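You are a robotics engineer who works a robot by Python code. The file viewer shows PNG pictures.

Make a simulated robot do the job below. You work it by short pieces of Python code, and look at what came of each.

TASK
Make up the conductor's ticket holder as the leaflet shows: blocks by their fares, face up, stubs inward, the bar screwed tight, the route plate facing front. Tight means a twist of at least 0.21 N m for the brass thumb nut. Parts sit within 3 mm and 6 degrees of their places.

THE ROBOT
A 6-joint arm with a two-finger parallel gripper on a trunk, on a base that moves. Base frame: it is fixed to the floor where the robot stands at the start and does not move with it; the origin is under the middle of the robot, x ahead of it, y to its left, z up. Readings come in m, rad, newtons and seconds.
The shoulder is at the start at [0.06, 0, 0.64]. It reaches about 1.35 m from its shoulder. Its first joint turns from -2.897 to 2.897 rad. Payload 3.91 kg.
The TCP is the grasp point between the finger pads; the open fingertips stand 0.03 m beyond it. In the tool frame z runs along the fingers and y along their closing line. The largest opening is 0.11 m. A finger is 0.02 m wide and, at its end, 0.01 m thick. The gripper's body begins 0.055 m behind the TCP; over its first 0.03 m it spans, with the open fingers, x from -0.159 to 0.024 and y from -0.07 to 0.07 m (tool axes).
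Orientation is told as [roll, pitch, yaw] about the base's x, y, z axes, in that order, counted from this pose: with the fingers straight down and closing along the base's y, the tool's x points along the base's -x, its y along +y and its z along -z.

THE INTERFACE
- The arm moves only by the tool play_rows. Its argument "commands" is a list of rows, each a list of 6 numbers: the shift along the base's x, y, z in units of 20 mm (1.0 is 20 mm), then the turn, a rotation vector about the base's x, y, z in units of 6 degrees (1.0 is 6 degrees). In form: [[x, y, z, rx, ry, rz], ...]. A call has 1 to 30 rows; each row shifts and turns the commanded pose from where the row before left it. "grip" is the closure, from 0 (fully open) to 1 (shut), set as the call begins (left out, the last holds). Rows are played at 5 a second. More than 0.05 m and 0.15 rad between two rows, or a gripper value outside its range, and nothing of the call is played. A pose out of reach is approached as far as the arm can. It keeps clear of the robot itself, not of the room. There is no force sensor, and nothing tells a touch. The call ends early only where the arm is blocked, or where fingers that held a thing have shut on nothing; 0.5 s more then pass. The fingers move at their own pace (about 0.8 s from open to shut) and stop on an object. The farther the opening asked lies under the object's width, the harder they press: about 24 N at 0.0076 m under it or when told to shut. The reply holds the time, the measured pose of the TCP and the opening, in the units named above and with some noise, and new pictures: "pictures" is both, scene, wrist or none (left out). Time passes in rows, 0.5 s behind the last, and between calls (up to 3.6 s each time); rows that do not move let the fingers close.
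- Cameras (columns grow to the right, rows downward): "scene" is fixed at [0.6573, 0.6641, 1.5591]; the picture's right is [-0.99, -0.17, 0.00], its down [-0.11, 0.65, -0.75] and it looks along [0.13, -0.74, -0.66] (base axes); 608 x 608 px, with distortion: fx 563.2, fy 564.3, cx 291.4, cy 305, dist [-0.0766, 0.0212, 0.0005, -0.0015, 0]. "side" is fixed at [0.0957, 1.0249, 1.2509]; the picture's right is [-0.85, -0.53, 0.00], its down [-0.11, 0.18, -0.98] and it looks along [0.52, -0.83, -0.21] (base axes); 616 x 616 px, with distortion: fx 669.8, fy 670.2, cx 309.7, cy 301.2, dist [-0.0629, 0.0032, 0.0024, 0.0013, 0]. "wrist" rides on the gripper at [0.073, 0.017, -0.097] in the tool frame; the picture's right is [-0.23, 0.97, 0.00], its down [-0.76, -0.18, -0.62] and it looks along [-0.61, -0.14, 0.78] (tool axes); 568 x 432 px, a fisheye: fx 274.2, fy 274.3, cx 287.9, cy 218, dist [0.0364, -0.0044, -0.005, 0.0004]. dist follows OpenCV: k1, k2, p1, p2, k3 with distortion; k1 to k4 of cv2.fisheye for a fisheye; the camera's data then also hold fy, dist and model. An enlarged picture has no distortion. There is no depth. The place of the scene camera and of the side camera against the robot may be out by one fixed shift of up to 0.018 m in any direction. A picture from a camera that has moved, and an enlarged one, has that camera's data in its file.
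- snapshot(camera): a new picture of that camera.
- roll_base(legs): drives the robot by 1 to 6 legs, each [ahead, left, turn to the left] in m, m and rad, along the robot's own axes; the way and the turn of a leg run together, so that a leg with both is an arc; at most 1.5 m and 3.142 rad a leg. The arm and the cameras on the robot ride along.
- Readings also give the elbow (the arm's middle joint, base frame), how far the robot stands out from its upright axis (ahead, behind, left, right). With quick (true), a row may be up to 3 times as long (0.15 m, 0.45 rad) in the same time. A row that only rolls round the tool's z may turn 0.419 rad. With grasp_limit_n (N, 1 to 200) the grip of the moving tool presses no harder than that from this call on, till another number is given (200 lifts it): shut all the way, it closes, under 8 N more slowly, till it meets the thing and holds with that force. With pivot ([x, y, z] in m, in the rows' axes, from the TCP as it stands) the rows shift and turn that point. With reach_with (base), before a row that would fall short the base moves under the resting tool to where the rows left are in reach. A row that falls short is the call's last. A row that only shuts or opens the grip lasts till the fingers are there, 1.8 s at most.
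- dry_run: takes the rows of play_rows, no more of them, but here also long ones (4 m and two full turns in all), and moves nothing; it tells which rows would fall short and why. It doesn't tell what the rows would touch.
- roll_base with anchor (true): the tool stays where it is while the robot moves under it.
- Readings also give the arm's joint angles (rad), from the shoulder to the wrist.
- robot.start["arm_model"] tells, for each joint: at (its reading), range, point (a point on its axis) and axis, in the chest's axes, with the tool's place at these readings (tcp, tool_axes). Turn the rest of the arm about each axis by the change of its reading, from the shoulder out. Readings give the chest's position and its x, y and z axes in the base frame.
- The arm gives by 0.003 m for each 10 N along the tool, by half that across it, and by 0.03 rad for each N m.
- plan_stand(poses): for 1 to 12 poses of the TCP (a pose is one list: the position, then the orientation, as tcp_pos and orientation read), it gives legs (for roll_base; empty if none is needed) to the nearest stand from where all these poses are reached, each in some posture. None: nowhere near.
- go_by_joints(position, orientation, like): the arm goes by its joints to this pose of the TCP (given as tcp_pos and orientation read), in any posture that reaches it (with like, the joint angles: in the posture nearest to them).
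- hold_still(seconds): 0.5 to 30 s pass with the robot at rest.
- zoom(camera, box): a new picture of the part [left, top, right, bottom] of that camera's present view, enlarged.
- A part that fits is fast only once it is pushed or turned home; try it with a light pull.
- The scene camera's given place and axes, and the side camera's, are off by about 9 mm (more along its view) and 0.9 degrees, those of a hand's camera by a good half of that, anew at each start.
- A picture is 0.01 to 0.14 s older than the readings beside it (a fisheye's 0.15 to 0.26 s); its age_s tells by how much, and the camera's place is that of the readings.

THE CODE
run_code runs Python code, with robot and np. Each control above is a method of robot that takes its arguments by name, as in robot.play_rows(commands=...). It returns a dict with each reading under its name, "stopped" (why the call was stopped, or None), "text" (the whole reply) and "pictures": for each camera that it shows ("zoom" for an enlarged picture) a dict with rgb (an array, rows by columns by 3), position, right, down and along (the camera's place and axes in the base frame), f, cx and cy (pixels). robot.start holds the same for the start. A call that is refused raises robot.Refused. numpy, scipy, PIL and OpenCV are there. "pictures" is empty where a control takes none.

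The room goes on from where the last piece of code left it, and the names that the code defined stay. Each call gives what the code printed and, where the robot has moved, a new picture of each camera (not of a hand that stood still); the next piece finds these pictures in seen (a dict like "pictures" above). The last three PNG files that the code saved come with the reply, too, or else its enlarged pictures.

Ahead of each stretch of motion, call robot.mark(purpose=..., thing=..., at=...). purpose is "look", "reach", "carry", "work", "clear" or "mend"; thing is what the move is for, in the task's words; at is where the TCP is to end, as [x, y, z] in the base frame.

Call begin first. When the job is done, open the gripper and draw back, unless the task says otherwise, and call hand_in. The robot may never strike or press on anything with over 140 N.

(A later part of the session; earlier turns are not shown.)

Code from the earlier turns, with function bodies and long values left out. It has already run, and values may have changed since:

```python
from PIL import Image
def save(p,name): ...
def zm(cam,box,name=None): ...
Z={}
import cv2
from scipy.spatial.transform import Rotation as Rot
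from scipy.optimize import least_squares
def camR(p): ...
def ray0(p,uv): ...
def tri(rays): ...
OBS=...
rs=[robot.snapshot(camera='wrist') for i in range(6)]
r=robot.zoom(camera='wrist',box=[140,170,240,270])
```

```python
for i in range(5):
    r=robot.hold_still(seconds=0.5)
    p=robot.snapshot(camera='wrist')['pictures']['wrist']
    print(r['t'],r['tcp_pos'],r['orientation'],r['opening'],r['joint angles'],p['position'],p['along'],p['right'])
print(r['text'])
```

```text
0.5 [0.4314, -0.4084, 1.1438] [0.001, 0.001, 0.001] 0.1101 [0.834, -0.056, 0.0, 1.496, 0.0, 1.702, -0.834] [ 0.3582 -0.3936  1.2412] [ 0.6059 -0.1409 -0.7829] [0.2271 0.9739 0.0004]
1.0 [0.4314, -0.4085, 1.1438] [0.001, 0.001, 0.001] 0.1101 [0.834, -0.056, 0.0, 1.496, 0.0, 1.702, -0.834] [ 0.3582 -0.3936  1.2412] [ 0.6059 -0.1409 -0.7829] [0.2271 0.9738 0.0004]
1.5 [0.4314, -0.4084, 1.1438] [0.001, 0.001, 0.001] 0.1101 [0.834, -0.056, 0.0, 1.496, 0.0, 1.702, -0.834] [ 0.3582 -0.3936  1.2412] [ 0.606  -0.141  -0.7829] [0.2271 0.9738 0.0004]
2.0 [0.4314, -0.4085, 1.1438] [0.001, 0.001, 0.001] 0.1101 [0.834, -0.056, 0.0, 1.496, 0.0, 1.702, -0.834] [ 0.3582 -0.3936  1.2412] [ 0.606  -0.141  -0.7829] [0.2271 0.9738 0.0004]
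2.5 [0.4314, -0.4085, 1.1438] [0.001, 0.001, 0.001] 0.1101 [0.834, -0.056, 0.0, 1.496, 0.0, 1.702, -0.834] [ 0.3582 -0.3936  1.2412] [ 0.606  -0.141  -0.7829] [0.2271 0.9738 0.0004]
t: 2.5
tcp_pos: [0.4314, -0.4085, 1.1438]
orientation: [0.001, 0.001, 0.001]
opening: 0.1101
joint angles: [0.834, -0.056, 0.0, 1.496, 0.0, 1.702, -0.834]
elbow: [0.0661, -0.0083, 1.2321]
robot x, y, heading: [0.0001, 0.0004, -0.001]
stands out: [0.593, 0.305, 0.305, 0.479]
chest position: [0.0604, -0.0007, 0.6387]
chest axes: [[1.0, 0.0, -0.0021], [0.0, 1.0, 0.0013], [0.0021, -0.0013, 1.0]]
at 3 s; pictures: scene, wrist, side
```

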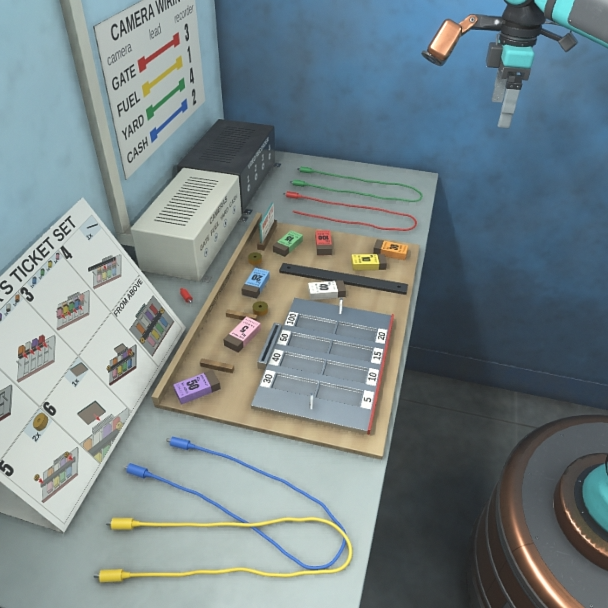

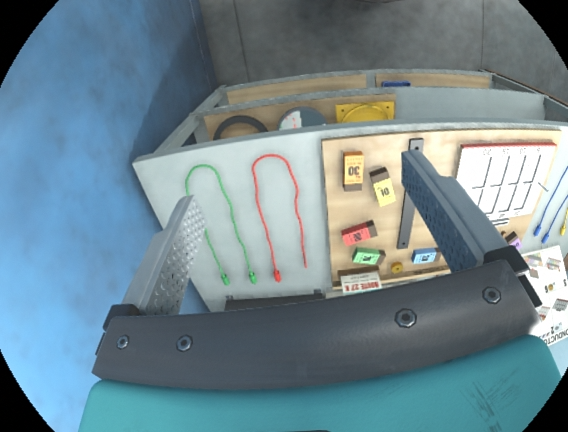

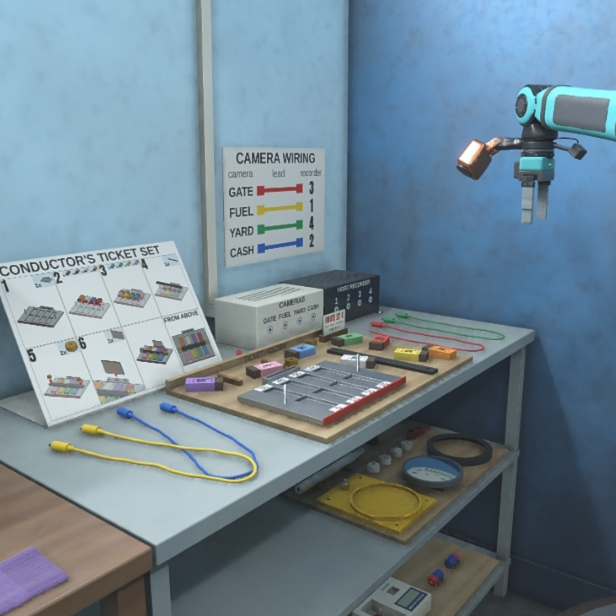

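```python
R0=np.diag([-1.,1,-1])
def Rori(o): return Rot.from_euler('xyz',o).as_matrix()@R0
def oriR(R): return Rot.from_matrix(R@R0.T).as_euler('xyz')
pw0=robot.start['pictures']['wrist']
Rm=Rot.from_matrix([Rori(robot.start['orientation']).T@camR(pw0),Rori(r['orientation']).T@camR(p)]).mean().as_matrix()
tm=(camR(p)@Rm.T).T@(p['position']-np.array(r['tcp_pos']))
print(Rm,tm)
def toolpose(p):
    R=camR(p)@Rm.T
    return np.array(p['position'])-R@tm,R
POSE={0:toolpose(pw0)+(0.1101,)}
for k in Z:
    Z[k]['cam']={'s':'scene','d':'side','w':'wrist'}.get(k[0]); Z[k]['pose']=0
Z['g1']['cam']='side';Z['g2']['cam']='scene'
# finger points: (sx, sy, outer)
FOBS=[('dg',(-1,1,1),(215,526)),('dg',(1,1,1),(275,529)),('dg',(-1,-1,0),(302,502)),('dg',(1,-1,0),(357,504)),
('sg',(-1,1,1),(218,546)),('sg',(1,1,1),(284,551)),('sg',(-1,-1,0),(190,400)),('sg',(1,-1,0),(247,403)),
('wl',(1,-1,0),(328,154)),('wl',(-1,-1,0),(403,289)),('wr',(1,1,0),(107,186)),('wr',(-1,1,0),(102,329))]
OBS['hole2']['wr']=(185,164)
OBS['y2']['wr']=(73,400)
CAL={'scene':np.zeros(6),'side':np.zeros(6),'wrist':np.zeros(6)}
DP={}
def cam(p,cal=None,dp=None):
    cal=CAL if cal is None else cal; dp=DP if dp is None else dp
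    c=cal[p['cam']]
    if '_R' not in p: p['_R']=camR(p)
    R=p['_R']; o=np.array(p['position'])
    o=o+R@c[:3]; R=R@cv2.Rodrigues(c[3:])[0]
    if p['cam']=='wrist' and p['pose'] in dp:
        d=dp[p['pose']]; t=POSE[p['pose']][0]; Q=cv2.Rodrigues(d[3:])[0]
        o=t+d[:3]+Q@(o-t); R=Q@R
    return o,R
def proj(p,X,cal=None,dp=None,oR=None):
    o,R=oR if oR is not None else cam(p,cal,dp)
    Y=(np.asarray(X,float)-o)@R
    return np.stack([p['cx']+p['f']*Y[...,0]/Y[...,2],p['cy']+p['f']*Y[...,1]/Y[...,2]],-1)
def ray(p,uv):
    o,R=cam(p); d=R@np.array([(uv[0]-p['cx'])/p['f'],(uv[1]-p['cy'])/p['f'],1]); return o,d/np.linalg.norm(d)
def onz(p,uv,z):
    o,d=ray(p,uv); return o+d*(z-o[2])/d[2]
LEVEL=[['o1','o2','y1','y2','r1','r2','g1','g2','b1','b2','p1','p2','k1','k2'],['studL_base','studR_base','hRL','hRR','hFL'],['hole1','hole2'],['nutA','nutB'],['studL_top','studR_top'],['pl1','pl2']]
PT={k:tri([ray0(Z[i],uv) for i,uv in o.items()])[0] for k,o in OBS.items()}
FP=np.array([0.01,0.0,0.03,0.01])
def BA(verbose=True,sp=0.0007,sr=0.002):
    global CAL,DP,FP
    names=list(OBS); poses=sorted(POSE)
    for k in names:
        if k not in PT: PT[k]=tri([ray(Z[i],uv) for i,uv in OBS[k].items()])[0]
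    x0=np.concatenate([CAL['scene'],CAL['side'],CAL['wrist'],FP]+[DP.get(q,np.zeros(6)) for q in poses]+[PT[k] for k in names])
    def un(x):
        cal={'scene':x[:6],'side':x[6:12],'wrist':x[12:18]}; fp=x[18:22]
        dp={q:x[22+6*i:28+6*i] for i,q in enumerate(poses)}; n=22+6*len(poses)
        return cal,fp,dp,{k:x[n+3*i:n+3*i+3] for i,k in enumerate(names)}
    def res(x,lab=None):
        cal,fp,dp,pt=un(x); out=[]; cs={}
        def C(i):
            if i not in cs: cs[i]=cam(Z[i],cal,dp)
            return cs[i]
        for k in names:
            for i,uv in OBS[k].items():
                e=(proj(Z[i],pt[k],oR=C(i))-uv); out.append(e/1.2)
                if lab is not None: lab.append((k,i,e))
        for i,(sx,sy,ou),uv in FOBS:
            q=Z[i]['pose']; t,R,op=POSE[q]; d=dp[q]
            X=t+d[:3]+cv2.Rodrigues(d[3:])[0]@R@np.array([sx*fp[0],sy*(op/2+fp[1]+ou*fp[3]),fp[2]])
            e=proj(Z[i],X,oR=C(i))-uv; out.append(e/2.)
            if lab is not None: lab.append(('finger',i,e))
        for g in LEVEL:
            z=np.array([pt[k][2] for k in g if k in pt]); out.append((z-z.mean())/0.0002)
        for c,(a,b) in {'scene':(0.012,0.012),'side':(0.012,0.012),'wrist':(0.004,0.007)}.items():
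            out+= [cal[c][:3]/a,cal[c][3:]/b]
        out.append((fp-[0.01,0,0.03,0.01])/[0.0005,0.0005,0.001,0.002])
        for q in poses: out+=[dp[q][:3]/sp,dp[q][3:]/sr]
        return np.concatenate(out)
    s=least_squares(res,x0,loss='soft_l1',f_scale=2.0,x_scale=0.001)
    CAL,FP,DP,pt=un(s.x); PT.update(pt)
    lab=[];res(s.x,lab)
    cov=np.linalg.inv(s.jac.T@s.jac); sd=un(np.sqrt(np.diag(cov)))
    if verbose:
        print('cost',s.cost,'rms',np.sqrt(np.mean([l[2]**2 for l in lab])))
        for c in CAL: print(c,CAL[c],sd[0][c])
        print('FP',FP); print({q:DP[q] for q in DP})
        for l in lab:
            if np.linalg.norm(l[2])>3: print('  big',l)
        for k in names: print(k,PT[k],sd[3][k])
BA()
```

```text
[[-0.2281 -0.7612 -0.607 ]
 [ 0.9736 -0.1785 -0.142 ]
 [-0.0003 -0.6234  0.7819]] [ 0.0733  0.015  -0.0973]
cost 48.89761912594449 rms 0.9753262901331703
scene [ 0.0181  0.0126  0.0033 -0.015  -0.0052 -0.0078] [0.0042 0.0041 0.0064 0.0027 0.0028 0.0024]
side [ 0.0066  0.0089  0.0008  0.0043  0.0031 -0.0018] [0.0052 0.0024 0.0083 0.0013 0.003  0.0012]
wrist [-0.0032 -0.0047  0.0038  0.0021 -0.0001  0.0038] [0.0005 0.0007 0.0013 0.0025 0.0031 0.0017]
FP [0.0098 0.0005 0.0295 0.0085]
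{0: array([ 0.0001,  0.    ,  0.0001,  0.0006,  0.0001, -0.0009])}
  big ('y2', 'd3', array([-0.8486, -3.1573]))
  big ('g2', 'd2', array([-0.1187,  5.8253]))
  big ('finger', 'sg', array([ 3.1756, -0.16  ]))
studL_top [0.706  0.1159 0.8599] [0.0024 0.0034 0.0021]
studL_base [0.7058 0.1163 0.8246] [0.0024 0.0034 0.0022]
studR_top [ 0.6865 -0.1136  0.8599] [0.002  0.0024 0.0021]
studR_base [ 0.6861 -0.1132  0.8246] [0.002  0.0023 0.0022]
nutA [ 0.8831 -0.2508  0.8274] [0.0029 0.0021 0.0023]
nutB [ 0.838  -0.1016  0.8273] [0.0028 0.0025 0.0023]
hole1 [ 0.8081 -0.2371  0.8194] [0.0025 0.0019 0.0023]
hole2 [ 0.5793 -0.2175  0.8194] [0.0014 0.0015 0.0022]
hRL [0.8014 0.1275 0.8245] [0.0029 0.0035 0.0022]
hRR [ 0.7786 -0.1405  0.8245] [0.0024 0.0024 0.0022]
hFL [0.6133 0.1437 0.8245] [0.0021 0.0035 0.0022]
o1 [ 0.5655 -0.3484  0.8293] [0.0012 0.0012 0.0022]
o2 [ 0.5689 -0.316   0.8294] [0.0013 0.0013 0.0022]
y1 [ 0.6832 -0.2919  0.8293] [0.0018 0.0015 0.0022]
y2 [ 0.6769 -0.2613  0.8292] [0.0018 0.0015 0.0022]
r1 [ 0.7716 -0.3666  0.8293] [0.0023 0.0016 0.0022]
r2 [ 0.7403 -0.3733  0.8293] [0.0021 0.0015 0.0022]
g1 [ 0.8251 -0.3561  0.8294] [0.0026 0.0017 0.0022]
g2 [ 0.797  -0.3449  0.8294] [0.0024 0.0017 0.0022]
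b1 [ 0.8734 -0.2107  0.8293] [0.0029 0.0022 0.0022]
b2 [ 0.8427 -0.2068  0.8294] [0.0027 0.0021 0.0022]
p1 [0.936  0.1138 0.8293] [0.0036 0.0036 0.0022]
p2 [0.9165 0.1386 0.8293] [0.0036 0.0037 0.0022]
k1 [ 0.8561 -0.066   0.8294] [0.003  0.0027 0.0022]
k2 [ 0.8268 -0.0547  0.8294] [0.0028 0.0027 0.0022]
pl1 [ 0.8793 -0.3007  0.8751] [0.0029 0.0019 0.0021]
pl2 [ 0.8713 -0.3899  0.875 ] [0.0028 0.0018 0.0021]
at 3 s; pictures: none, as the robot has not moved
```

```python
zt=0.8293; zh=0.8245
# corners of top faces: two at the plain end, two at the stub end (in order round)
BC={'red':('s1',[(450,211),(535,211),(548,322),(457,322)]),
'green':('s1',[(305,212),(373,238),(267,333),(195,302)]),
'blue':('s1',[(89,435),(175,453),(99,577),(10,558)]),
'yellow':('s2',[(188,238),(196,293),(395,289),(382,234)]),
'orange':('s2',[(526,183),(516,235),(319,197),(337,147)]),
'purple':('s3',[(51,472),(88,553),(326,460),(284,384)]),
'pink':('s3',[(487,70),(569,108),(435,246),(349,203)])}
Z['s7']=zm('scene',[275,240,377,342],'a.png'); Z['s7'].update(cam='scene',pose=0)
for k,(i,c) in BC.items():
    P=np.array([onz(Z[i],uv,zt) for uv in c]); d=(P[2]+P[3]-P[0]-P[1])/2
    print(k,P.mean(0),np.degrees(np.arctan2(d[1],d[0])).round(1),np.linalg.norm(P-np.roll(P,1,0),axis=1))
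for nm,i,c in [('100','s5',[(353,202),(575,243),(554,318),(327,275)]),('50','s5',[(312,310),(542,354),(520,437),(283,389)]),('40','s5',[(267,426),(506,474),(480,561),(235,510)]),('5','s6',[(239,246),(492,298),(472,395),(212,340)]),('10','s6',[(277,119),(521,166),(502,256),(251,205)])]:
    P=np.array([onz(Z[i],uv,zh) for uv in c]); d=(P[0]+P[3]-P[2]-P[1])/2
    print(nm,P.mean(0),np.degrees(np.arctan2(d[1],d[0])).round(1),np.linalg.norm(P-np.roll(P,1,0),axis=1))
def height(p,top,uvb):
    o,d=ray(p,uvb); s=np.dot(top[:2]-o[:2],d[:2])/np.dot(d[:2],d[:2]); return (o+s*d)[2]
print('block bottom',height(Z['d1'],PT['p2'],(35,340)),height(Z['d3'],PT['o2'],(536,302)))
print('holder bottom',height(Z['d1'],PT['hRL'],(346,393)))
P=onz(Z['d4'],(455,359),zh);print('pocket floor',height(Z['d4'],P,(454,377)))
def rayraw(camn,uv):
    p=dict(robot.start['pictures'][camn]); p.update(cam=camn,pose=0)
    K=np.array([[p['f'],0,p['cx']],[0,p['fy'],p['cy']],[0,0,1]])
    n=cv2.undistortPoints(np.array([[uv]],float),K,p['dist'])[0,0]
    return ray(p,(p['cx']+p['f']*n[0],p['cy']+p['f']*n[1]))
for nm,a,b in [('leaf BL',(64,531),(48,427)),('leaf TR',(83,198),(173,241)),('box TFL',(196,238),(254,311)),('box TFR',(240,176),(322,291)),('rec TFR',(274,126),(379,275)),('rim L',(156,398),(166,381))]:
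    print(nm,tri([rayraw('scene',a),rayraw('side',b)]))
o,d=rayraw('scene',(186,330)); print('leaf BR',o+d*(0.80-o[2])/d[2])
print('copper low',tri([ray(Z['g1'],(125,389)),ray(Z['g2'],(88,236))]),tri([ray(Z['g1'],(57,343)),ray(Z['g2'],(10,203))]))
```

```text
red [ 0.7493 -0.3359  0.8293] 101.0 [0.0696 0.0319 0.0696 0.0327]
green [ 0.8251 -0.3186  0.8293] 66.2 [0.0695 0.0303 0.0705 0.0322]
blue [ 0.8637 -0.1747  0.8293] 81.0 [0.0692 0.0315 0.069  0.0313]
yellow [ 0.646  -0.2844  0.8293] -167.5 [0.0696 0.0318 0.07   0.0319]
orange [ 0.6017 -0.3369  0.8293] -8.0 [0.07   0.0325 0.0716 0.0326]
purple [0.899  0.1045 0.8293] -141.6 [0.0692 0.0317 0.0695 0.0315]
pink [ 0.8545 -0.0283  0.8293] 67.7 [0.0696 0.0314 0.0698 0.0324]
100 [ 0.7273 -0.077   0.8245] -4.6 [0.034  0.0715 0.0341 0.0715]
50 [ 0.7313 -0.0269  0.8245] -4.9 [0.0344 0.0717 0.035  0.0723]
40 [0.7357 0.023  0.8245] -4.9 [0.0341 0.0721 0.0343 0.0722]
5 [0.6647 0.079  0.8245] -4.6 [0.0344 0.0718 0.0344 0.0719]
10 [0.6608 0.0291 0.8245] -4.4 [0.0341 0.0716 0.0346 0.072 ]
block bottom 0.8121864745424789 0.812740403743616
holder bottom 0.8142858703519636
pocket floor 0.8187849783406276
leaf BL (array([1.0109, 0.3737, 0.8029]), [np.float64(0.8332966786740884), np.float64(0.8332966786737787)])
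leaf TR (array([ 1.1177, -0.0546,  1.0627]), [np.float64(0.009931726386825277), np.float64(0.009931726387352144)])
box TFL (array([ 0.9901, -0.1875,  0.8992]), [np.float64(7.617701039017701), np.float64(7.617701039017613)])
box TFR (array([ 0.9602, -0.434 ,  0.9061]), [np.float64(3.43876386425612), np.float64(3.438763864256067)])
rec TFR (array([ 0.9358, -0.7091,  0.9081]), [np.float64(0.07954829652513526), np.float64(0.07954829652545485)])
rim L (array([0.955 , 0.1476, 0.8297]), [np.float64(1.6017730453081638), np.float64(1.6017730453081584)])
leaf BR [ 0.9686 -0.04    0.8   ]
copper low (array([ 0.5544, -0.3974,  1.2003]), [np.float64(4.164086160395483), np.float64(4.164086160395517)]) (array([ 0.5957, -0.3763,  1.225 ]), [np.float64(0.4198744540860181), np.float64(0.4198744540858625)])
at 3 s; pictures: a.png
```

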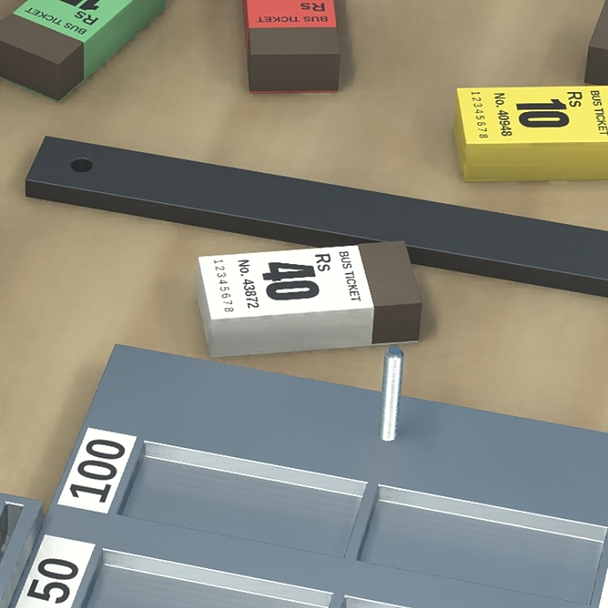

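```python
BC['white']=('s7',[(198,256),(209,319),(422,302),(405,241)])
LAST=r
CMD={'p':np.array(r['tcp_pos'],float),'o':np.array([0.,0.,0.001])}
LOG=[]
def mkrows(wps,v=0.045,w=0.14,blend=0.03,acc=2.5,dec=3.0,start=None):
    """wps: list of (pos, [roll,pitch,yaw]) -> rows along a path with rounded corners and eased ends"""
    st=CMD if start is None else start
    Q=[np.r_[st['p'],st['o']]]+[np.r_[p,(o if np.ndim(o) else [0,0,o])] for p,o in wps]
    pts=[Q[0]]
    for i in range(1,len(Q)-1):
        a,b,c=Q[i-1],Q[i],Q[i+1]
        la,lc=np.linalg.norm((a-b)[:3]),np.linalg.norm((c-b)[:3])
        A=b+(a-b)*min(0.5,blend/max(la,1e-9)); C=b+(c-b)*min(0.5,blend/max(lc,1e-9))
        for t in np.linspace(0,1,15): pts.append((1-t)**2*A+2*t*(1-t)*b+t*t*C)
    pts.append(Q[-1]); pts=np.array(pts); d=np.diff(pts,axis=0)
    s=np.r_[0,np.cumsum(np.maximum(np.linalg.norm(d[:,:3],axis=1)/v,np.linalg.norm(d[:,3:],axis=1)/w)+1e-9)]
    n=1
    while True:
        k=np.arange(n); sp=np.minimum(1,np.minimum((k+1)/acc,(n-k-0.4)/dec))
        if sp.sum()>=s[-1]: break
        n+=1
    u=np.r_[0,np.cumsum(sp)]*s[-1]/sp.sum()
    P=np.array([np.interp(u,s,pts[:,j]) for j in range(6)]).T
    rows=[]
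    for a,b in zip(P[:-1],P[1:]):
        rv=(Rot.from_euler('xyz',b[3:])*Rot.from_euler('xyz',a[3:]).inv()).as_rotvec()
        rows.append([float(x) for x in np.r_[(b-a)[:3]/0.02,np.degrees(rv)/6]])
    return rows,P[-1]
def show(r):
    print('t',r['t'],'tcp',np.array(r['tcp_pos']),'err mm',np.round((np.array(r['tcp_pos'])-CMD['p'])*1000,1),'ori',r['orientation'],'cmd',CMD['o'],'open',r['opening'],'j7',r['joint angles'][-1],'stopped',r['stopped'])
def play(rows,end=None,**kw):
    global LAST
    n=int(np.ceil(len(rows)/30)); m=int(np.ceil(len(rows)/n))
    for i in range(0,len(rows),m):
        r=robot.play_rows(commands=rows[i:i+m],**(kw if i==0 else {})); LAST=r
        if r['stopped']: print('STOPPED',r['text']); raise RuntimeError('stopped')
    if end is not None: CMD['p'],CMD['o']=end[:3].copy(),end[3:].copy()
    LOG.append((CMD['p'].copy(),CMD['o'].copy(),r['tcp_pos'],r['orientation'],r['joint angles']))
    show(r); return r
def G(op): return float(1-op/0.11)
def go(wps,op=None,limit=None,**kw):
    rows,end=mkrows(wps,**kw); k={}
    if op is not None: k['grip']=G(op)
    if limit is not None: k['grasp_limit_n']=limit
    return play(rows,end,**k)
def mark(pu,th,at): robot.mark(purpose=pu,thing=th,at=[float(x) for x in at])
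def newpose():
    p=robot.snapshot(camera='wrist')['pictures']['wrist']; q=max(list(POSE)+list(ALLP))+1
    ALLP[q]=toolpose(p)+(LAST['opening'],); CUR['q']=q; return q
ALLP=dict(POSE); CUR={'q':0}
def rawproj(camn,X):
    p=dict(robot.snapshot(camera=camn)['pictures'][camn]) if camn=='wrist' else dict(robot.start['pictures'][camn]); p.update(cam=camn,pose=-1); p.pop('_R',None)
    o,R=cam(p); Y=(np.atleast_2d(X)-o)@R
    K=np.array([[p['f'],0,p['cx']],[0,p['fy'],p['cy']],[0,0,1]])
    if camn=='wrist': return cv2.fisheye.projectPoints(Y[None].copy(),np.zeros(3),np.zeros(3),K,np.array(p['dist']))[0][0]
    return cv2.projectPoints(Y,np.zeros(3),np.zeros(3),K,np.array(p['dist']))[0][:,0]
def look(key,camn,X,size=None,fn=None):
    uv=rawproj(camn,X); c=(uv.min(0)+uv.max(0))/2
    W,H={'wrist':(568,432),'scene':(608,608),'side':(616,616)}[camn]
    if size is None: size=max(W/6+1,(uv.max(0)-uv.min(0)).max()*1.15)
    size=min(size,H)
    l=int(np.clip(c[0]-size/2,0,W-size)); t=int(np.clip(c[1]-size/2,0,H-size))
    Z[key]=zm(camn,[l,t,l+int(size),t+int(size)],fn); Z[key].update(cam=camn,pose=CUR['q']); return Z[key]
rad=np.radians
tgt=np.array([0.7493,-0.3359,0.905])
rows,end=mkrows([(tgt+[-0.01,0,0.05],rad(-75)),(tgt,rad(-79))]); print(len(rows)); print(robot.dry_run(commands=rows)['text'])
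mark('reach','Rs 100 ticket block',tgt)
play(rows,end,grip=G(0.05)); q=newpose(); POSE[q]=ALLP[q]
```

```text
13
every row is in reach
t 6.5 tcp [ 0.7493 -0.335   0.907 ] err mm [0.  0.9 2. ] ori [-0.003, 0.001, -1.377] cmd [ 0.      0.     -1.3788] open 0.0499 j7 0.923 stopped None
at 7 s; pictures: scene, wrist, side
```

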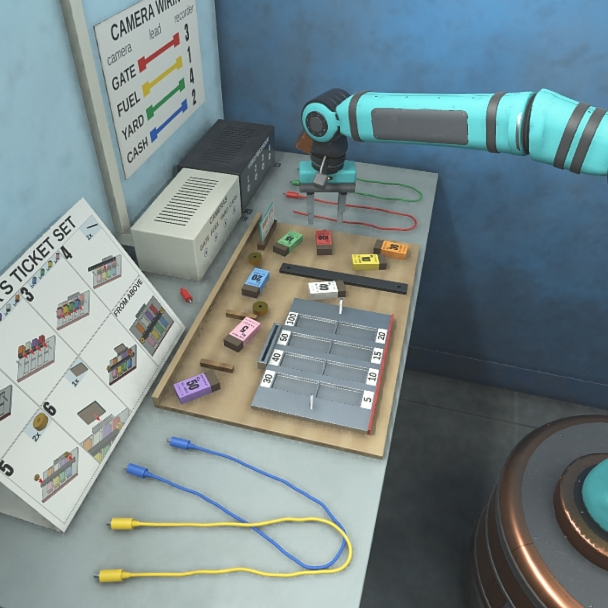

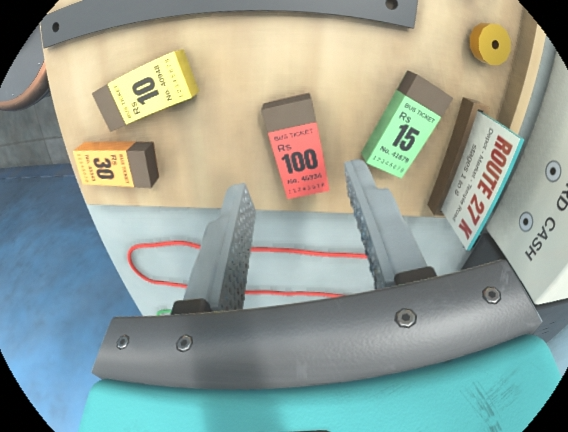

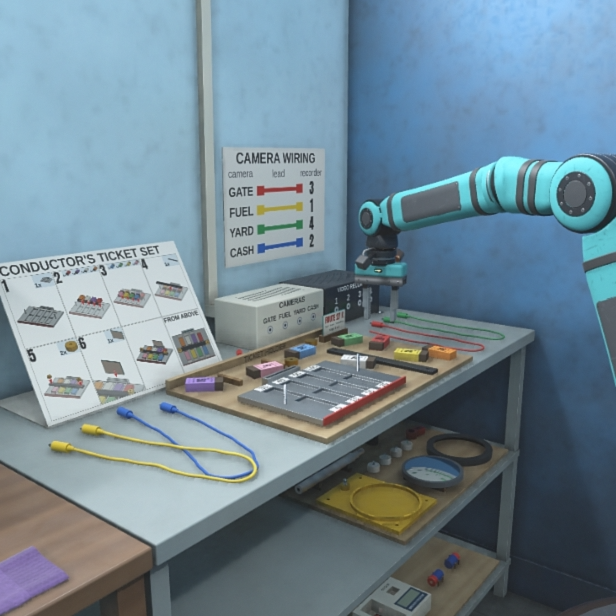

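```python
def zk(key,camn,box,fn=None):
    Z[key]=zm(camn,box,fn); Z[key].update(cam=camn,pose=CUR['q']); return Z[key]
print(POSE[1][0],oriR(POSE[1][1]))
p=robot.snapshot(camera='wrist')['pictures']['wrist']; POSE[1]=ALLP[1]=toolpose(p)+(LAST['opening'],)
print(POSE[1][0],oriR(POSE[1][1]))
zk('w1a','wrist',[220,70,380,230],'a.png')
zk('w1b','wrist',[355,10,535,260],'b.png')
zk('w1c','wrist',[40,10,210,200],'c.png');
```

```text
[ 0.751  -0.3362  0.9069] [-0.002   0.0017 -1.3752]
[ 0.751  -0.3362  0.9069] [-0.002   0.0017 -1.3752]
at 7 s; pictures: a.png, b.png, c.png
```

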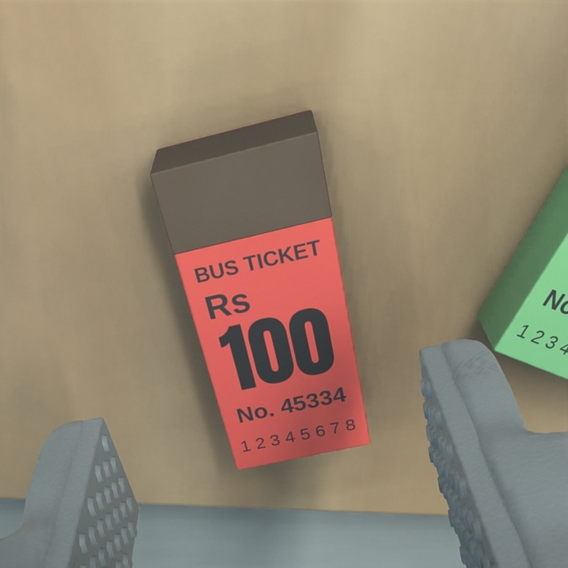

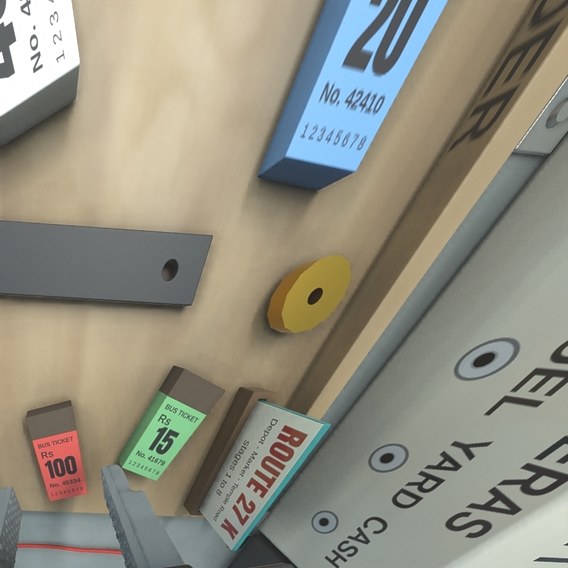

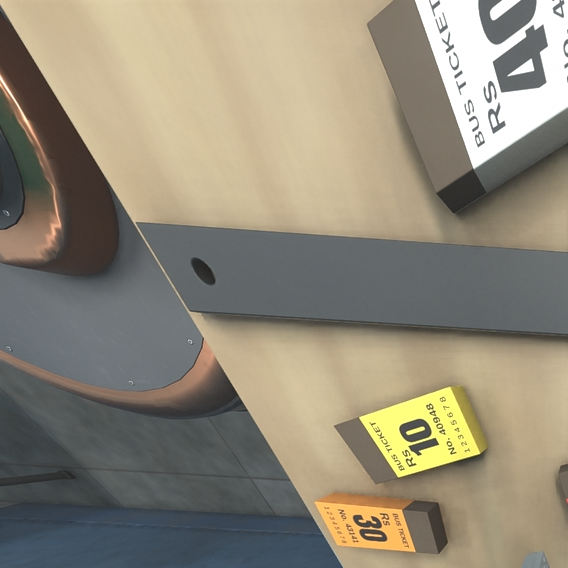

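```python
look('s1a','scene',POSE[1][0]-[0,0,0.03],fn='a.png');look('d1a','side',POSE[1][0]-[0,0,0.03],fn='b.png');
```

```text
at 7 s; pictures: a.png, b.png
```

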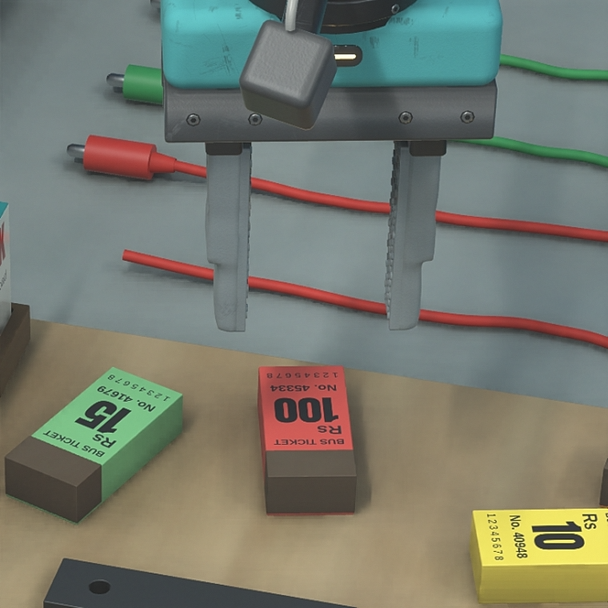

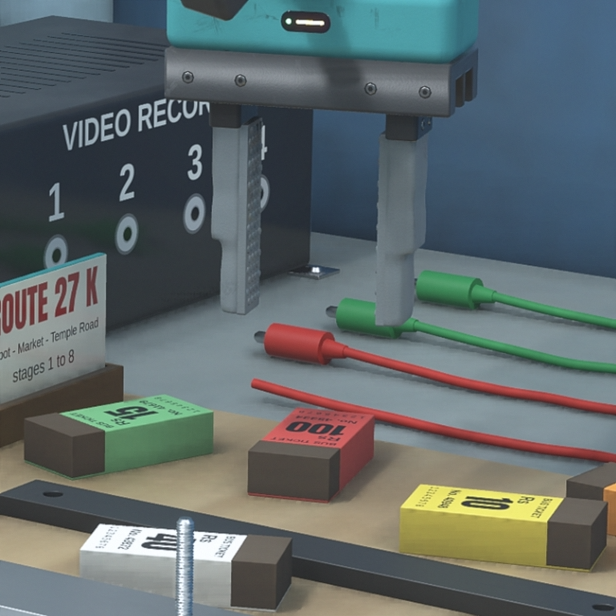

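```python
r=robot.hold_still(seconds=0.5); LAST=r; print(r['text'])
p=robot.snapshot(camera='wrist')['pictures']['wrist']; print(toolpose(p)[0],oriR(toolpose(p)[1]))
zk('w1d','wrist',[105,295,200,390],'a.png')
zk('w1e','wrist',[392,255,502,365],'b.png')
zk('w1f','wrist',[355,65,470,180],'c.png');
```

```text
t: 7.0
tcp_pos: [0.7491, -0.3354, 0.907]
orientation: [-0.003, 0.001, -1.377]
opening: 0.0499
joint angles: [0.454, 0.297, 0.0, 1.499, 0.0, 1.346, 0.923]
elbow: [0.2556, -0.0963, 1.1936]
robot x, y, heading: [0.0001, 0.0004, -0.001]
stands out: [0.838, 0.305, 0.305, 0.493]
chest position: [0.0625, -0.0019, 0.6393]
chest axes: [[1.0, 0.0, -0.0041], [0.0, 1.0, 0.0015], [0.0041, -0.0015, 1.0]]
[ 0.7509 -0.3366  0.9069] [-0.002   0.0018 -1.3751]
at 7 s; pictures: scene, wrist, side, a.png, b.png, c.png
```

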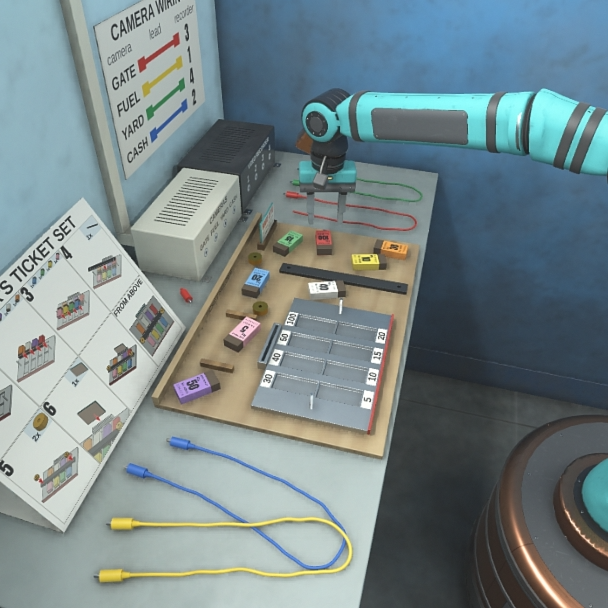

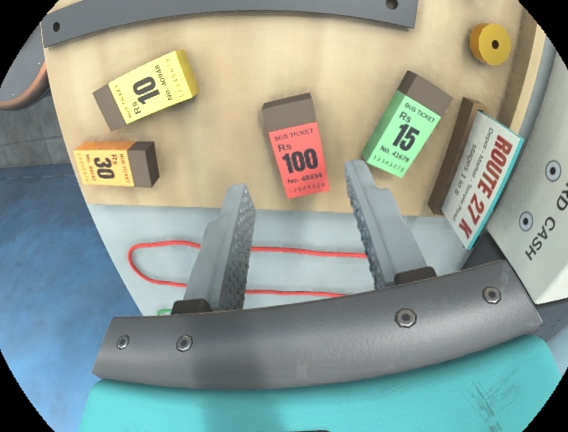

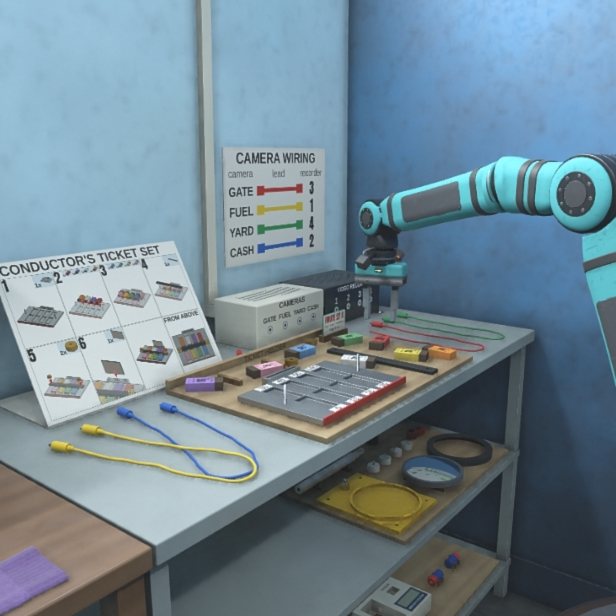

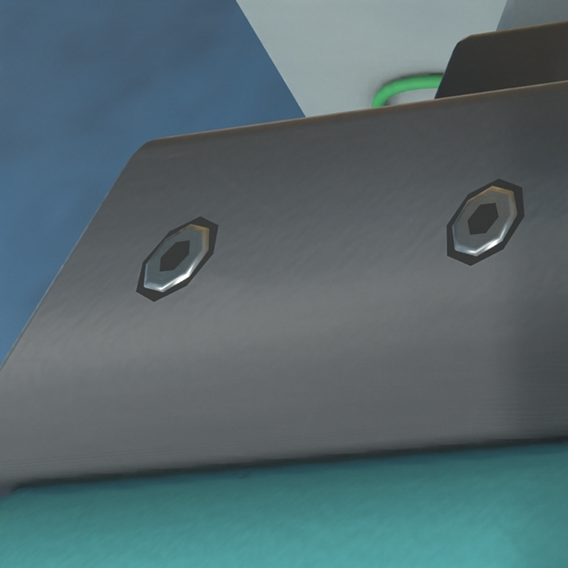

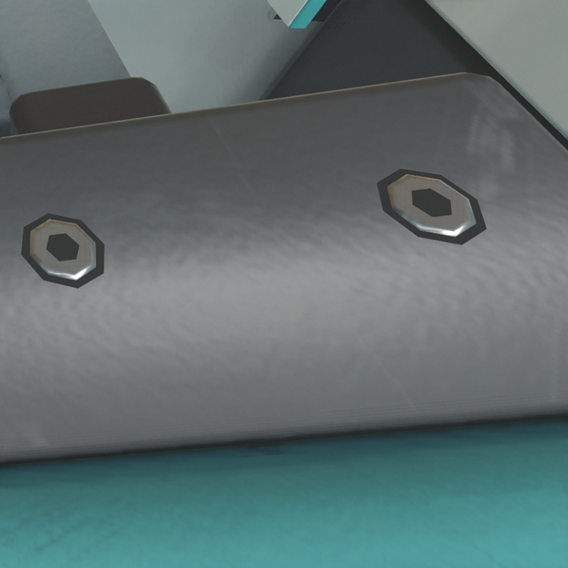

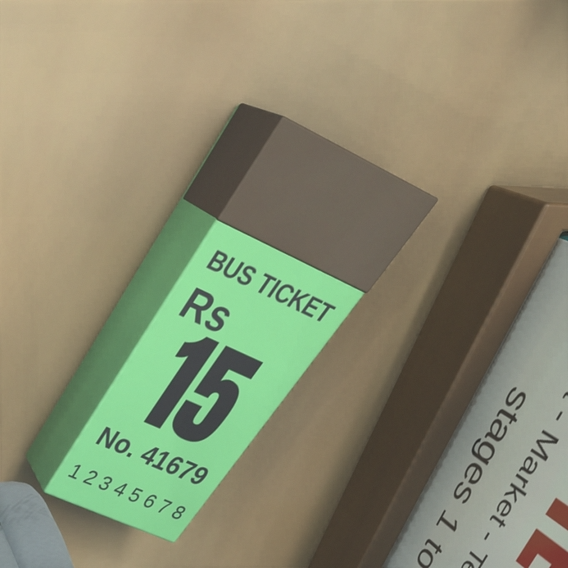

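```python
def retake(key,camn,box=None):
    old=Z[key]
    if box is None: new=look(key,camn,POSE[1][0]-[0,0,0.03])
    else: new=zk(key,camn,box)
    g0=cv2.cvtColor(np.asarray(old['rgb'],np.uint8),cv2.COLOR_RGB2GRAY); g1=cv2.cvtColor(np.asarray(new['rgb'],np.uint8),cv2.COLOR_RGB2GRAY)
    def T(uv):
        o,s,e=cv2.calcOpticalFlowPyrLK(g0,g1,np.array([[uv]],np.float32),None,winSize=(25,25),maxLevel=2)
        return tuple(float(x) for x in o[0,0])
    return T
Ta=retake('w1a','wrist',[220,70,380,230]);Tb=retake('w1b','wrist',[355,10,535,260]);Tc=retake('w1c','wrist',[40,10,210,200]);Ts=retake('s1a','scene');Td=retake('d1a','side')
print(Ta((370,443)),Tb((315,296)),Ts((193,120)),Td((188,77)))
tm=np.array([0.0732,0.0166,-0.0973])
POSE[0]=ALLP[0]=toolpose(pw0)+(0.1101,); POSE[1]=ALLP[1]=toolpose(p)+(0.0499,)
OBS['r1']['w1a']=Ta((370,443));OBS['r2']['w1a']=Ta((237,470))
OBS['r3']={'w1a':Ta((175,254)),'s1':(545,295)};OBS['r4']={'w1a':Ta((331,217)),'s1':(455,295)}
OBS['g1']['w1f']=(175,543);OBS['g2']['w1f']=(46,492);OBS['g2']['d2']=(554,241)
OBS['g3']={'w1f':(219,220),'s1':(292,309),'d2':(445,262)};OBS['g4']={'w1f':(364,293),'s1':(221,280)}
OBS['nutA']['w1b']=Tb((315,296));OBS['hole1']['w1b']=Tb((170,270));OBS['b1']['w1b']=Tb((357,171));OBS['b2']['w1b']=Tb((286,157))
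OBS['hole2']['w1c']=Tc((203,271));OBS['y1']['w1c']=Tc((477,450));OBS['y2']['w1c']=Tc((452,386));OBS['o1']['w1c']=Tc((337,547));OBS['o2']['w1c']=Tc((314,502))
LEVEL[0]+=['r3','r4','g3','g4']
FOBS+=[('w1a',(1,1,0),(420,349)),('w1a',(1,-1,0),(103,417)),('s1a',(1,1,0),Ts((245,331))),('s1a',(1,-1,0),Ts((389,330))),('d1a',(1,1,0),Td((245,315))),('d1a',(1,-1,0),Td((375,324)))]
SOBS=[('w1d',-2,(175,258)),('w1d',-1,(483,219)),('w1e',1,(63,247)),('w1e',2,(431,202)),
('s1a',2,Ts((193,120))),('s1a',1,Ts((255,119))),('s1a',-1,Ts((406,118))),('s1a',-2,Ts((467,117))),
('d1a',2,Td((188,77))),('d1a',1,Td((240,80))),('d1a',-1,Td((371,88))),('d1a',-2,Td((425,92))),
('dg',2,(346,250)),('dg',1,(360,249)),('dg',-1,(394,246)),('dg',-2,(408,245))]
FP=np.r_[FP[:4],0.024,0.025,0.045,-0.065]
from scipy.sparse import lil_matrix
def BA(verbose=1,sp=0.0005,sr=0.0015):
    global CAL,DP,FP
    names=list(OBS); poses=sorted(POSE)
    for k in names:
        if k not in PT: PT[k]=tri([ray(Z[i],uv) for i,uv in OBS[k].items()])[0]
    x0=np.concatenate([CAL['scene'],CAL['side'],CAL['wrist'],FP]+[DP.get(q,np.zeros(6)) for q in poses]+[PT[k] for k in names])
    def un(x):
        cal={'scene':x[:6],'side':x[6:12],'wrist':x[12:18]}; fp=x[18:26]
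        dp={q:x[26+6*i:32+6*i] for i,q in enumerate(poses)}; n=26+6*len(poses)
        return cal,fp,dp,{k:x[n+3*i:n+3*i+3] for i,k in enumerate(names)}
    def res(x,lab=None):
        cal,fp,dp,pt=un(x); out=[]; cs={}
        def C(i):
            if i not in cs: cs[i]=cam(Z[i],cal,dp)
            return cs[i]
        def TW(i,X):
            q=Z[i]['pose']; t,R,op=POSE[q]; d=dp[q]; return t+d[:3]+cv2.Rodrigues(d[3:])[0]@R@np.array(X)
        for k in names:
            for i,uv in OBS[k].items():
                e=(proj(Z[i],pt[k],oR=C(i))-uv); out.append(e/1.0)
                if lab is not None: lab.append((k,i,e))
        for i,(sx,sy,ou),uv in FOBS:
            op=POSE[Z[i]['pose']][2]
            e=proj(Z[i],TW(i,[sx*fp[0],sy*(op/2+fp[1]+ou*fp[3]),fp[2]]),oR=C(i))-uv; out.append(e/2.)
            if lab is not None: lab.append(('finger',i,e))
        for i,j,uv in SOBS:
            e=proj(Z[i],TW(i,[fp[4],np.sign(j)*fp[4+abs(j)],fp[7]]),oR=C(i))-uv; out.append(e/0.8)
            if lab is not None: lab.append(('screw',i,e))
        for g in LEVEL:
            z=np.array([pt[k][2] for k in g if k in pt]); out.append((z-z.mean())/0.0001)
        for c,(a,b) in {'scene':(0.012,0.012),'side':(0.012,0.012),'wrist':(0.004,0.007)}.items():
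            out+= [cal[c][:3]/a,cal[c][3:]/b]
        out.append((fp[:4]-[0.01,0,0.03,0.01])/[0.0005,0.0005,0.0005,0.002])
        for q in poses: out+=[dp[q][:3]/sp,dp[q][3:]/sr]
        return np.concatenate(out)
    s=least_squares(res,x0,loss='soft_l1',f_scale=2.0,x_scale=0.001,max_nfev=40)
    CAL,FP,DP,pt=un(s.x); PT.update(pt)
    lab=[];res(s.x,lab)
    cov=np.linalg.inv(s.jac.T@s.jac); sd=un(np.sqrt(np.diag(cov)))
    if verbose:
        print('cost',s.cost,'rms',np.sqrt(np.mean([l[2]**2 for l in lab])),s.nfev)
        for c in CAL: print(c,CAL[c],sd[0][c])
        print('FP',FP)
        for q in DP: print(q,DP[q])
        for l in lab:
            if np.linalg.norm(l[2])>2.5: print('  big',l)
    if verbose>1:
        for k in names: print(k,PT[k],sd[3][k])
BA(2)
```

```text
(366.9466552734375, 417.9639892578125) (314.9361267089844, 295.8011474609375) (193.60989379882812, 119.48758697509766) (188.77215576171875, 76.86428833007812)
cost 112.57434445656504 rms 1.117869520305117 24
scene [ 0.0166  0.0079  0.0004 -0.0181 -0.0056 -0.0051] [0.002  0.002  0.0022 0.0016 0.0016 0.0011]
side [ 0.0064  0.0085 -0.002   0.0043  0.0028 -0.    ] [0.0026 0.0015 0.0027 0.0009 0.0017 0.0007]
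wrist [-0.0043 -0.0048  0.0034  0.0011 -0.0031  0.0059] [0.0001 0.0004 0.0005 0.0015 0.001  0.0008]
FP [ 0.0098  0.0008  0.0299  0.0074  0.0234  0.0253  0.0461 -0.0643]
0 [ 0.0003 -0.      0.0004  0.0002 -0.0002 -0.0008]
1 [-0.0003  0.     -0.0004 -0.0002  0.0018  0.    ]
  big ('o2', 's2', array([-3.3564, -1.9315]))
  big ('y2', 'd3', array([-1.0971, -3.3884]))
  big ('r1', 's1', array([1.3841, 7.7078]))
  big ('r1', 'w1', array([ 5.8223, -3.0035]))
  big ('r1', 'w1a', array([0.5902, 5.1589]))
  big ('k2', 'd4', array([-0.1297,  3.1281]))
  big ('finger', 'sg', array([2.9739, 0.2976]))
studL_top [0.7084 0.114  0.8592] [0.0009 0.0011 0.0008]
studL_base [0.7083 0.1145 0.8237] [0.0009 0.0011 0.0008]
studR_top [ 0.6884 -0.1159  0.8592] [0.0006 0.0009 0.0008]
studR_base [ 0.6881 -0.1155  0.8237] [0.0006 0.0008 0.0008]
nutA [ 0.8858 -0.2535  0.8267] [0.0008 0.0007 0.0008]
nutB [ 0.8408 -0.104   0.8267] [0.0008 0.0009 0.0008]
hole1 [ 0.8105 -0.2397  0.8186] [0.0007 0.0006 0.0008]
hole2 [ 0.5806 -0.2194  0.8186] [0.0005 0.0005 0.0008]
hRL [0.8045 0.1256 0.8236] [0.0009 0.0011 0.0008]
hRR [ 0.781  -0.143   0.8236] [0.0007 0.0009 0.0008]
hFL [0.6152 0.1423 0.8236] [0.0009 0.0011 0.0008]
o1 [ 0.5665 -0.3506  0.8285] [0.0005 0.0006 0.0008]
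o2 [ 0.5703 -0.3185  0.8285] [0.0005 0.0006 0.0008]
y1 [ 0.6846 -0.2937  0.8285] [0.0005 0.0006 0.0008]
y2 [ 0.6787 -0.2637  0.8284] [0.0005 0.0005 0.0008]
r1 [ 0.7722 -0.3648  0.8285] [0.0006 0.001  0.0008]
r2 [ 0.742  -0.3762  0.8285] [0.0005 0.0005 0.0008]
g1 [ 0.8277 -0.3599  0.8285] [0.0006 0.0006 0.0008]
g2 [ 0.7991 -0.3473  0.8285] [0.0006 0.0005 0.0008]
b1 [ 0.8766 -0.2142  0.8285] [0.0008 0.0007 0.0008]
b2 [ 0.8455 -0.2097  0.8285] [0.0007 0.0006 0.0008]
p1 [0.94   0.1114 0.8285] [0.0011 0.0012 0.0008]
p2 [0.9205 0.1365 0.8285] [0.0011 0.0012 0.0008]
k1 [ 0.8592 -0.0687  0.8285] [0.0009 0.0009 0.0008]
k2 [ 0.8297 -0.0573  0.8285] [0.0008 0.0009 0.0008]
pl1 [ 0.8818 -0.3036  0.8746] [0.0008 0.0008 0.0008]
pl2 [ 0.8735 -0.3928  0.8745] [0.0008 0.0008 0.0008]
r3 [ 0.7316 -0.3233  0.8285] [0.0005 0.0005 0.0008]
r4 [ 0.7629 -0.3172  0.8285] [0.0006 0.0005 0.0008]
g3 [ 0.8208 -0.298   0.8285] [0.0006 0.0005 0.0008]
g4 [ 0.8494 -0.3109  0.8285] [0.0007 0.0006 0.0008]
at 7 s; pictures: 067_zoom.png, 068_zoom.png, 069_zoom.png
```

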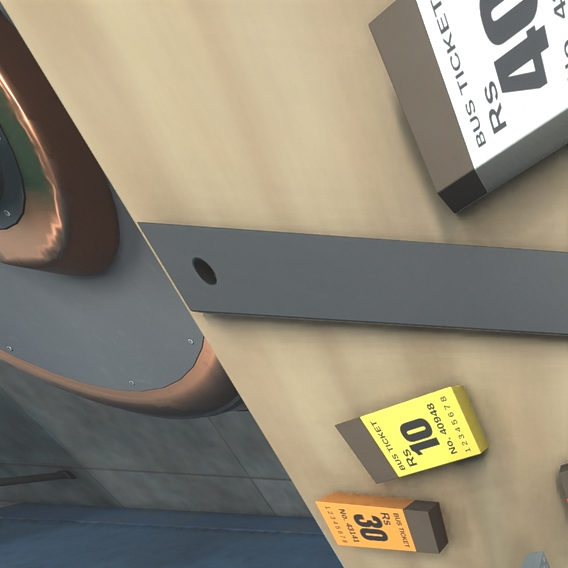

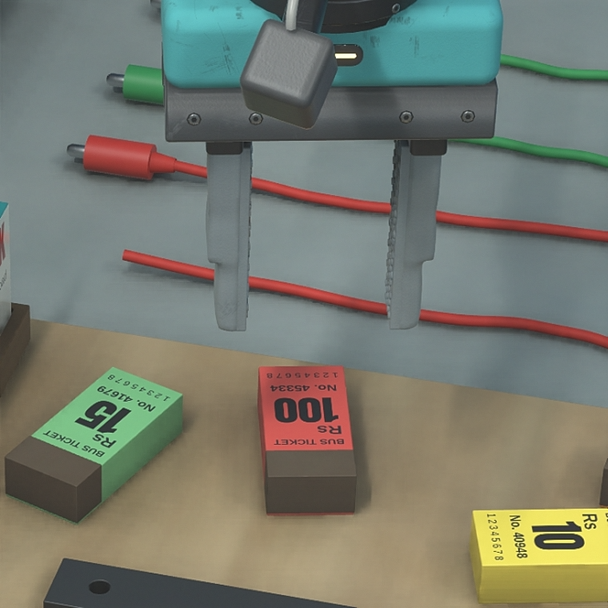

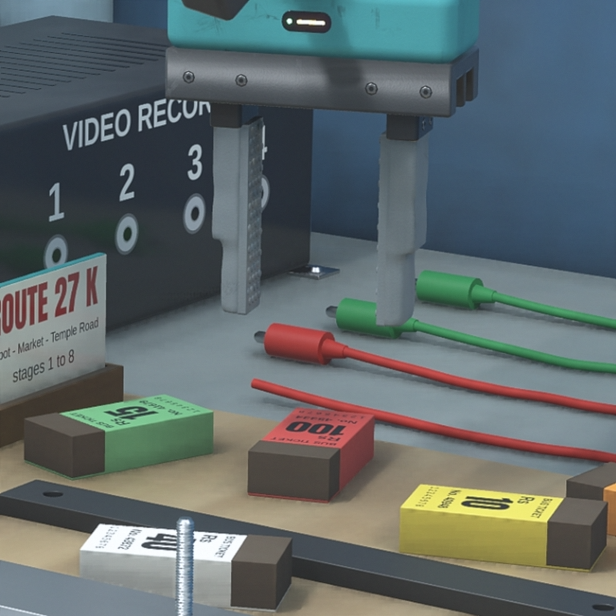

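```python
print(OBS['r2']['w1a'],OBS['r3']['w1a'],OBS['r4']['w1a'])
OBS['r1']['w1a']=(371,442.5); del OBS['y2']['d3']; del OBS['o2']['s2']; OBS['k2']['d4']=(319,177)
BA(1)
from scipy.ndimage import map_coordinates,gaussian_filter
def edgepts(p,A,B,rng,n=14,thr=4,oR=None):
    if '_g' not in p: p['_g']=gaussian_filter(np.asarray(p['rgb'],float),(0.8,0.8,0))
    im=p['_g']; a,b=proj(p,A,oR=oR),proj(p,B,oR=oR); t=(b-a)/np.linalg.norm(b-a); nr=np.array([-t[1],t[0]]); out=[]
    s=np.arange(-rng-1,rng+1.01,0.5)
    for u in np.linspace(0.08,0.92,n):
        c=proj(p,A+(B-A)*u,oR=oR)
        if c.min()<rng+4 or c.max()>im.shape[0]-rng-4: continue
        P=c+s[:,None,None]*nr+np.arange(-2,3)[None,:,None]*t
        v=np.stack([map_coordinates(im[...,k],[P[...,1],P[...,0]],order=1).mean(1) for k in range(3)],-1)
        g=np.linalg.norm(v[2:]-v[:-2],axis=1); w=g*np.exp(-0.5*(s[1:-1]/(rng*1.0))**2); j=np.argmax(w)
        while 0<j<len(g)-1 and max(g[j-1],g[j+1])>g[j]: j+=1 if g[j+1]>g[j-1] else -1
        if j==0 or j==len(g)-1 or g[j]<thr: continue
        d=0.5*(g[j-1]-g[j+1])/(g[j-1]-2*g[j]+g[j+1]-1e-9)
        out.append((u,c+(s[j+1]+0.5*d)*nr,nr))
    return out
def fitmodel(pics,model,x0,sig,rngs=(10,5,3),fn=None,thr=3):
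    """model(x,i)-> list of world segments for picture i"""
    x0=np.array(x0,float); sig=np.array(sig,float); x=x0.copy(); cs=[cam(p) for p in pics]
    for rng in rngs:
        M=[[edgepts(p,A,B,rng,oR=cs[i],thr=thr) for A,B in model(x,i)] for i,p in enumerate(pics)]
        M=[[(np.array([m[0] for m in e]),np.array([m[1] for m in e]),np.array([m[2] for m in e])) if e else None for e in Mi] for Mi in M]
        def res(z):
            xx=x0+z*sig; out=[]
            for i,p in enumerate(pics):
                for (A,B),m in zip(model(xx,i),M[i]):
                    if m is not None: out.append(((proj(p,A+(B-A)*m[0][:,None],oR=cs[i])-m[1])*m[2]).sum(1))
            return np.concatenate(out+[z])
        s=least_squares(res,(x-x0)/sig,loss='cauchy',f_scale=max(0.7,rng/5)); x=x0+s.x*sig
    e=s.fun[:-len(x)]
    if fn:
        ims=[]
        for i,p in enumerate(pics):
            im=np.ascontiguousarray(np.asarray(p['rgb'],np.uint8)).copy()
            for A,B in model(x,i):
                a,b=proj(p,A),proj(p,B); cv2.line(im,tuple(int(v) for v in a*16),tuple(int(v) for v in b*16),(255,0,255),1,cv2.LINE_AA,4)
            ims.append(np.pad(im,((0,616-im.shape[0]),(0,0),(0,0))))
        Image.fromarray(np.hstack(ims)).save(fn)
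    return x,(len(e),round(float(np.median(np.abs(e))),2),round(float((np.abs(e)<1).mean()),2))
def Rz(a): return Rot.from_euler('z',a).as_matrix()
def blockmodel(x,i):  # x,y,ztop,stub direction,L,W,stub
    L,W,S=x[4]/2,x[5]/2,x[6]; T=lambda a,b:x[:3]+Rz(x[3])@np.array([a,b,0])
    return [(T(-L,-W),T(-L,W)),(T(-L,W),T(L-S,W)),(T(-L,-W),T(L-S,-W)),(T(L-S,-W),T(L-S,W)),(T(L,-W),T(L,W)),(T(L-S,W),T(L,W)),(T(L-S,-W),T(L,-W))]
zt=PT['r1'][2]; BL={}
for k,(i,c) in BC.items():
    P=np.array([onz(Z[i],uv,zt) for uv in c]); d=(P[2]+P[3]-P[0]-P[1])/2
    x,e=fitmodel([Z[i]],blockmodel,np.r_[P.mean(0),np.arctan2(d[1],d[0]),0.07,0.032,0.016],[.003,.003,1e-5,.03,.001,.001,.001],rngs=(5,3,2))
    BL[k]=x; print(k,x,np.degrees(x[3]).round(2),e)
for k,i in [('red','w1a'),('green','w1f'),('yellow','w1c')]:
    x,e=fitmodel([Z[i]],blockmodel,BL[k],[.003,.003,1e-5,.03,.001,.001,.001],fn='a.png' if k=='red' else None); print(k,x,np.degrees(x[3]).round(2),e)
print(POSE[1][0],LAST['tcp_pos'],POSE[0][0],robot.start['tcp_pos'])
```

```text
(238.00230407714844, 468.6515197753906) (175.67628479003906, 252.50637817382812) (331.773681640625, 215.4378204345703)
cost 67.27962435267114 rms 0.7825925288787037 8
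scene [ 0.0159  0.0087  0.0008 -0.0173 -0.005  -0.0048] [0.002  0.0019 0.0022 0.0015 0.0016 0.0011]
side [ 0.0048  0.009  -0.0013  0.0047  0.0039  0.0001] [0.0026 0.0015 0.0028 0.0009 0.0017 0.0007]
wrist [-0.0043 -0.0048  0.0035  0.0016 -0.003   0.0058] [0.0001 0.0004 0.0005 0.0015 0.001  0.0008]
FP [ 0.0098  0.0008  0.0299  0.0078  0.0234  0.0253  0.0461 -0.0643]
0 [ 0.0004 -0.0001  0.0004  0.0003 -0.0008 -0.001 ]
1 [-0.0003  0.0001 -0.0004  0.0004  0.0017  0.0002]
  big ('r1', 'd3', array([ 1.0645, -2.7661]))
  big ('finger', 'sg', array([2.9194, 0.1974]))
red [ 0.7511 -0.3388  0.8286  1.7668  0.0698  0.0318  0.0163] 101.23 (98, 0.06, 1.0)
green [ 0.8275 -0.3217  0.8286  1.1451  0.0697  0.0321  0.0161] 65.61 (98, 0.14, 1.0)
blue [ 0.8667 -0.1775  0.8286  1.4075  0.0697  0.0321  0.0161] 80.64 (98, 0.13, 1.0)
yellow [ 0.6472 -0.2865  0.8286 -2.9273  0.0704  0.0323  0.0163] -167.72 (98, 0.28, 0.96)
orange [ 0.6036 -0.3392  0.8286 -0.1507  0.0702  0.0323  0.0162] -8.64 (98, 0.24, 1.0)
purple [ 0.9031  0.1021  0.8286 -2.4731  0.0703  0.0321  0.0162] -141.7 (98, 0.2, 1.0)
pink [ 0.8581 -0.031   0.8286  1.1671  0.0698  0.0321  0.0161] 66.87 (98, 0.14, 1.0)
white [ 0.7226 -0.1811  0.8286 -2.8393  0.0705  0.0322  0.0163] -162.68 (98, 0.18, 0.99)
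red [ 0.7509 -0.3387  0.8286  1.7644  0.0697  0.032   0.0161] 101.09 (98, 0.18, 0.97)
green [ 0.8273 -0.3215  0.8286  1.1497  0.0699  0.0322  0.0162] 65.88 (98, 0.23, 0.86)
yellow [ 0.6473 -0.2866  0.8286 -2.9354  0.0704  0.0321  0.0161] -168.19 (98, 0.11, 0.97)
[ 0.7493 -0.3368  0.9069] [0.7491, -0.3354, 0.907] [ 0.4313 -0.4098  1.1442] [0.4313, -0.4081, 1.1442]
at 7 s; pictures: a.png
```

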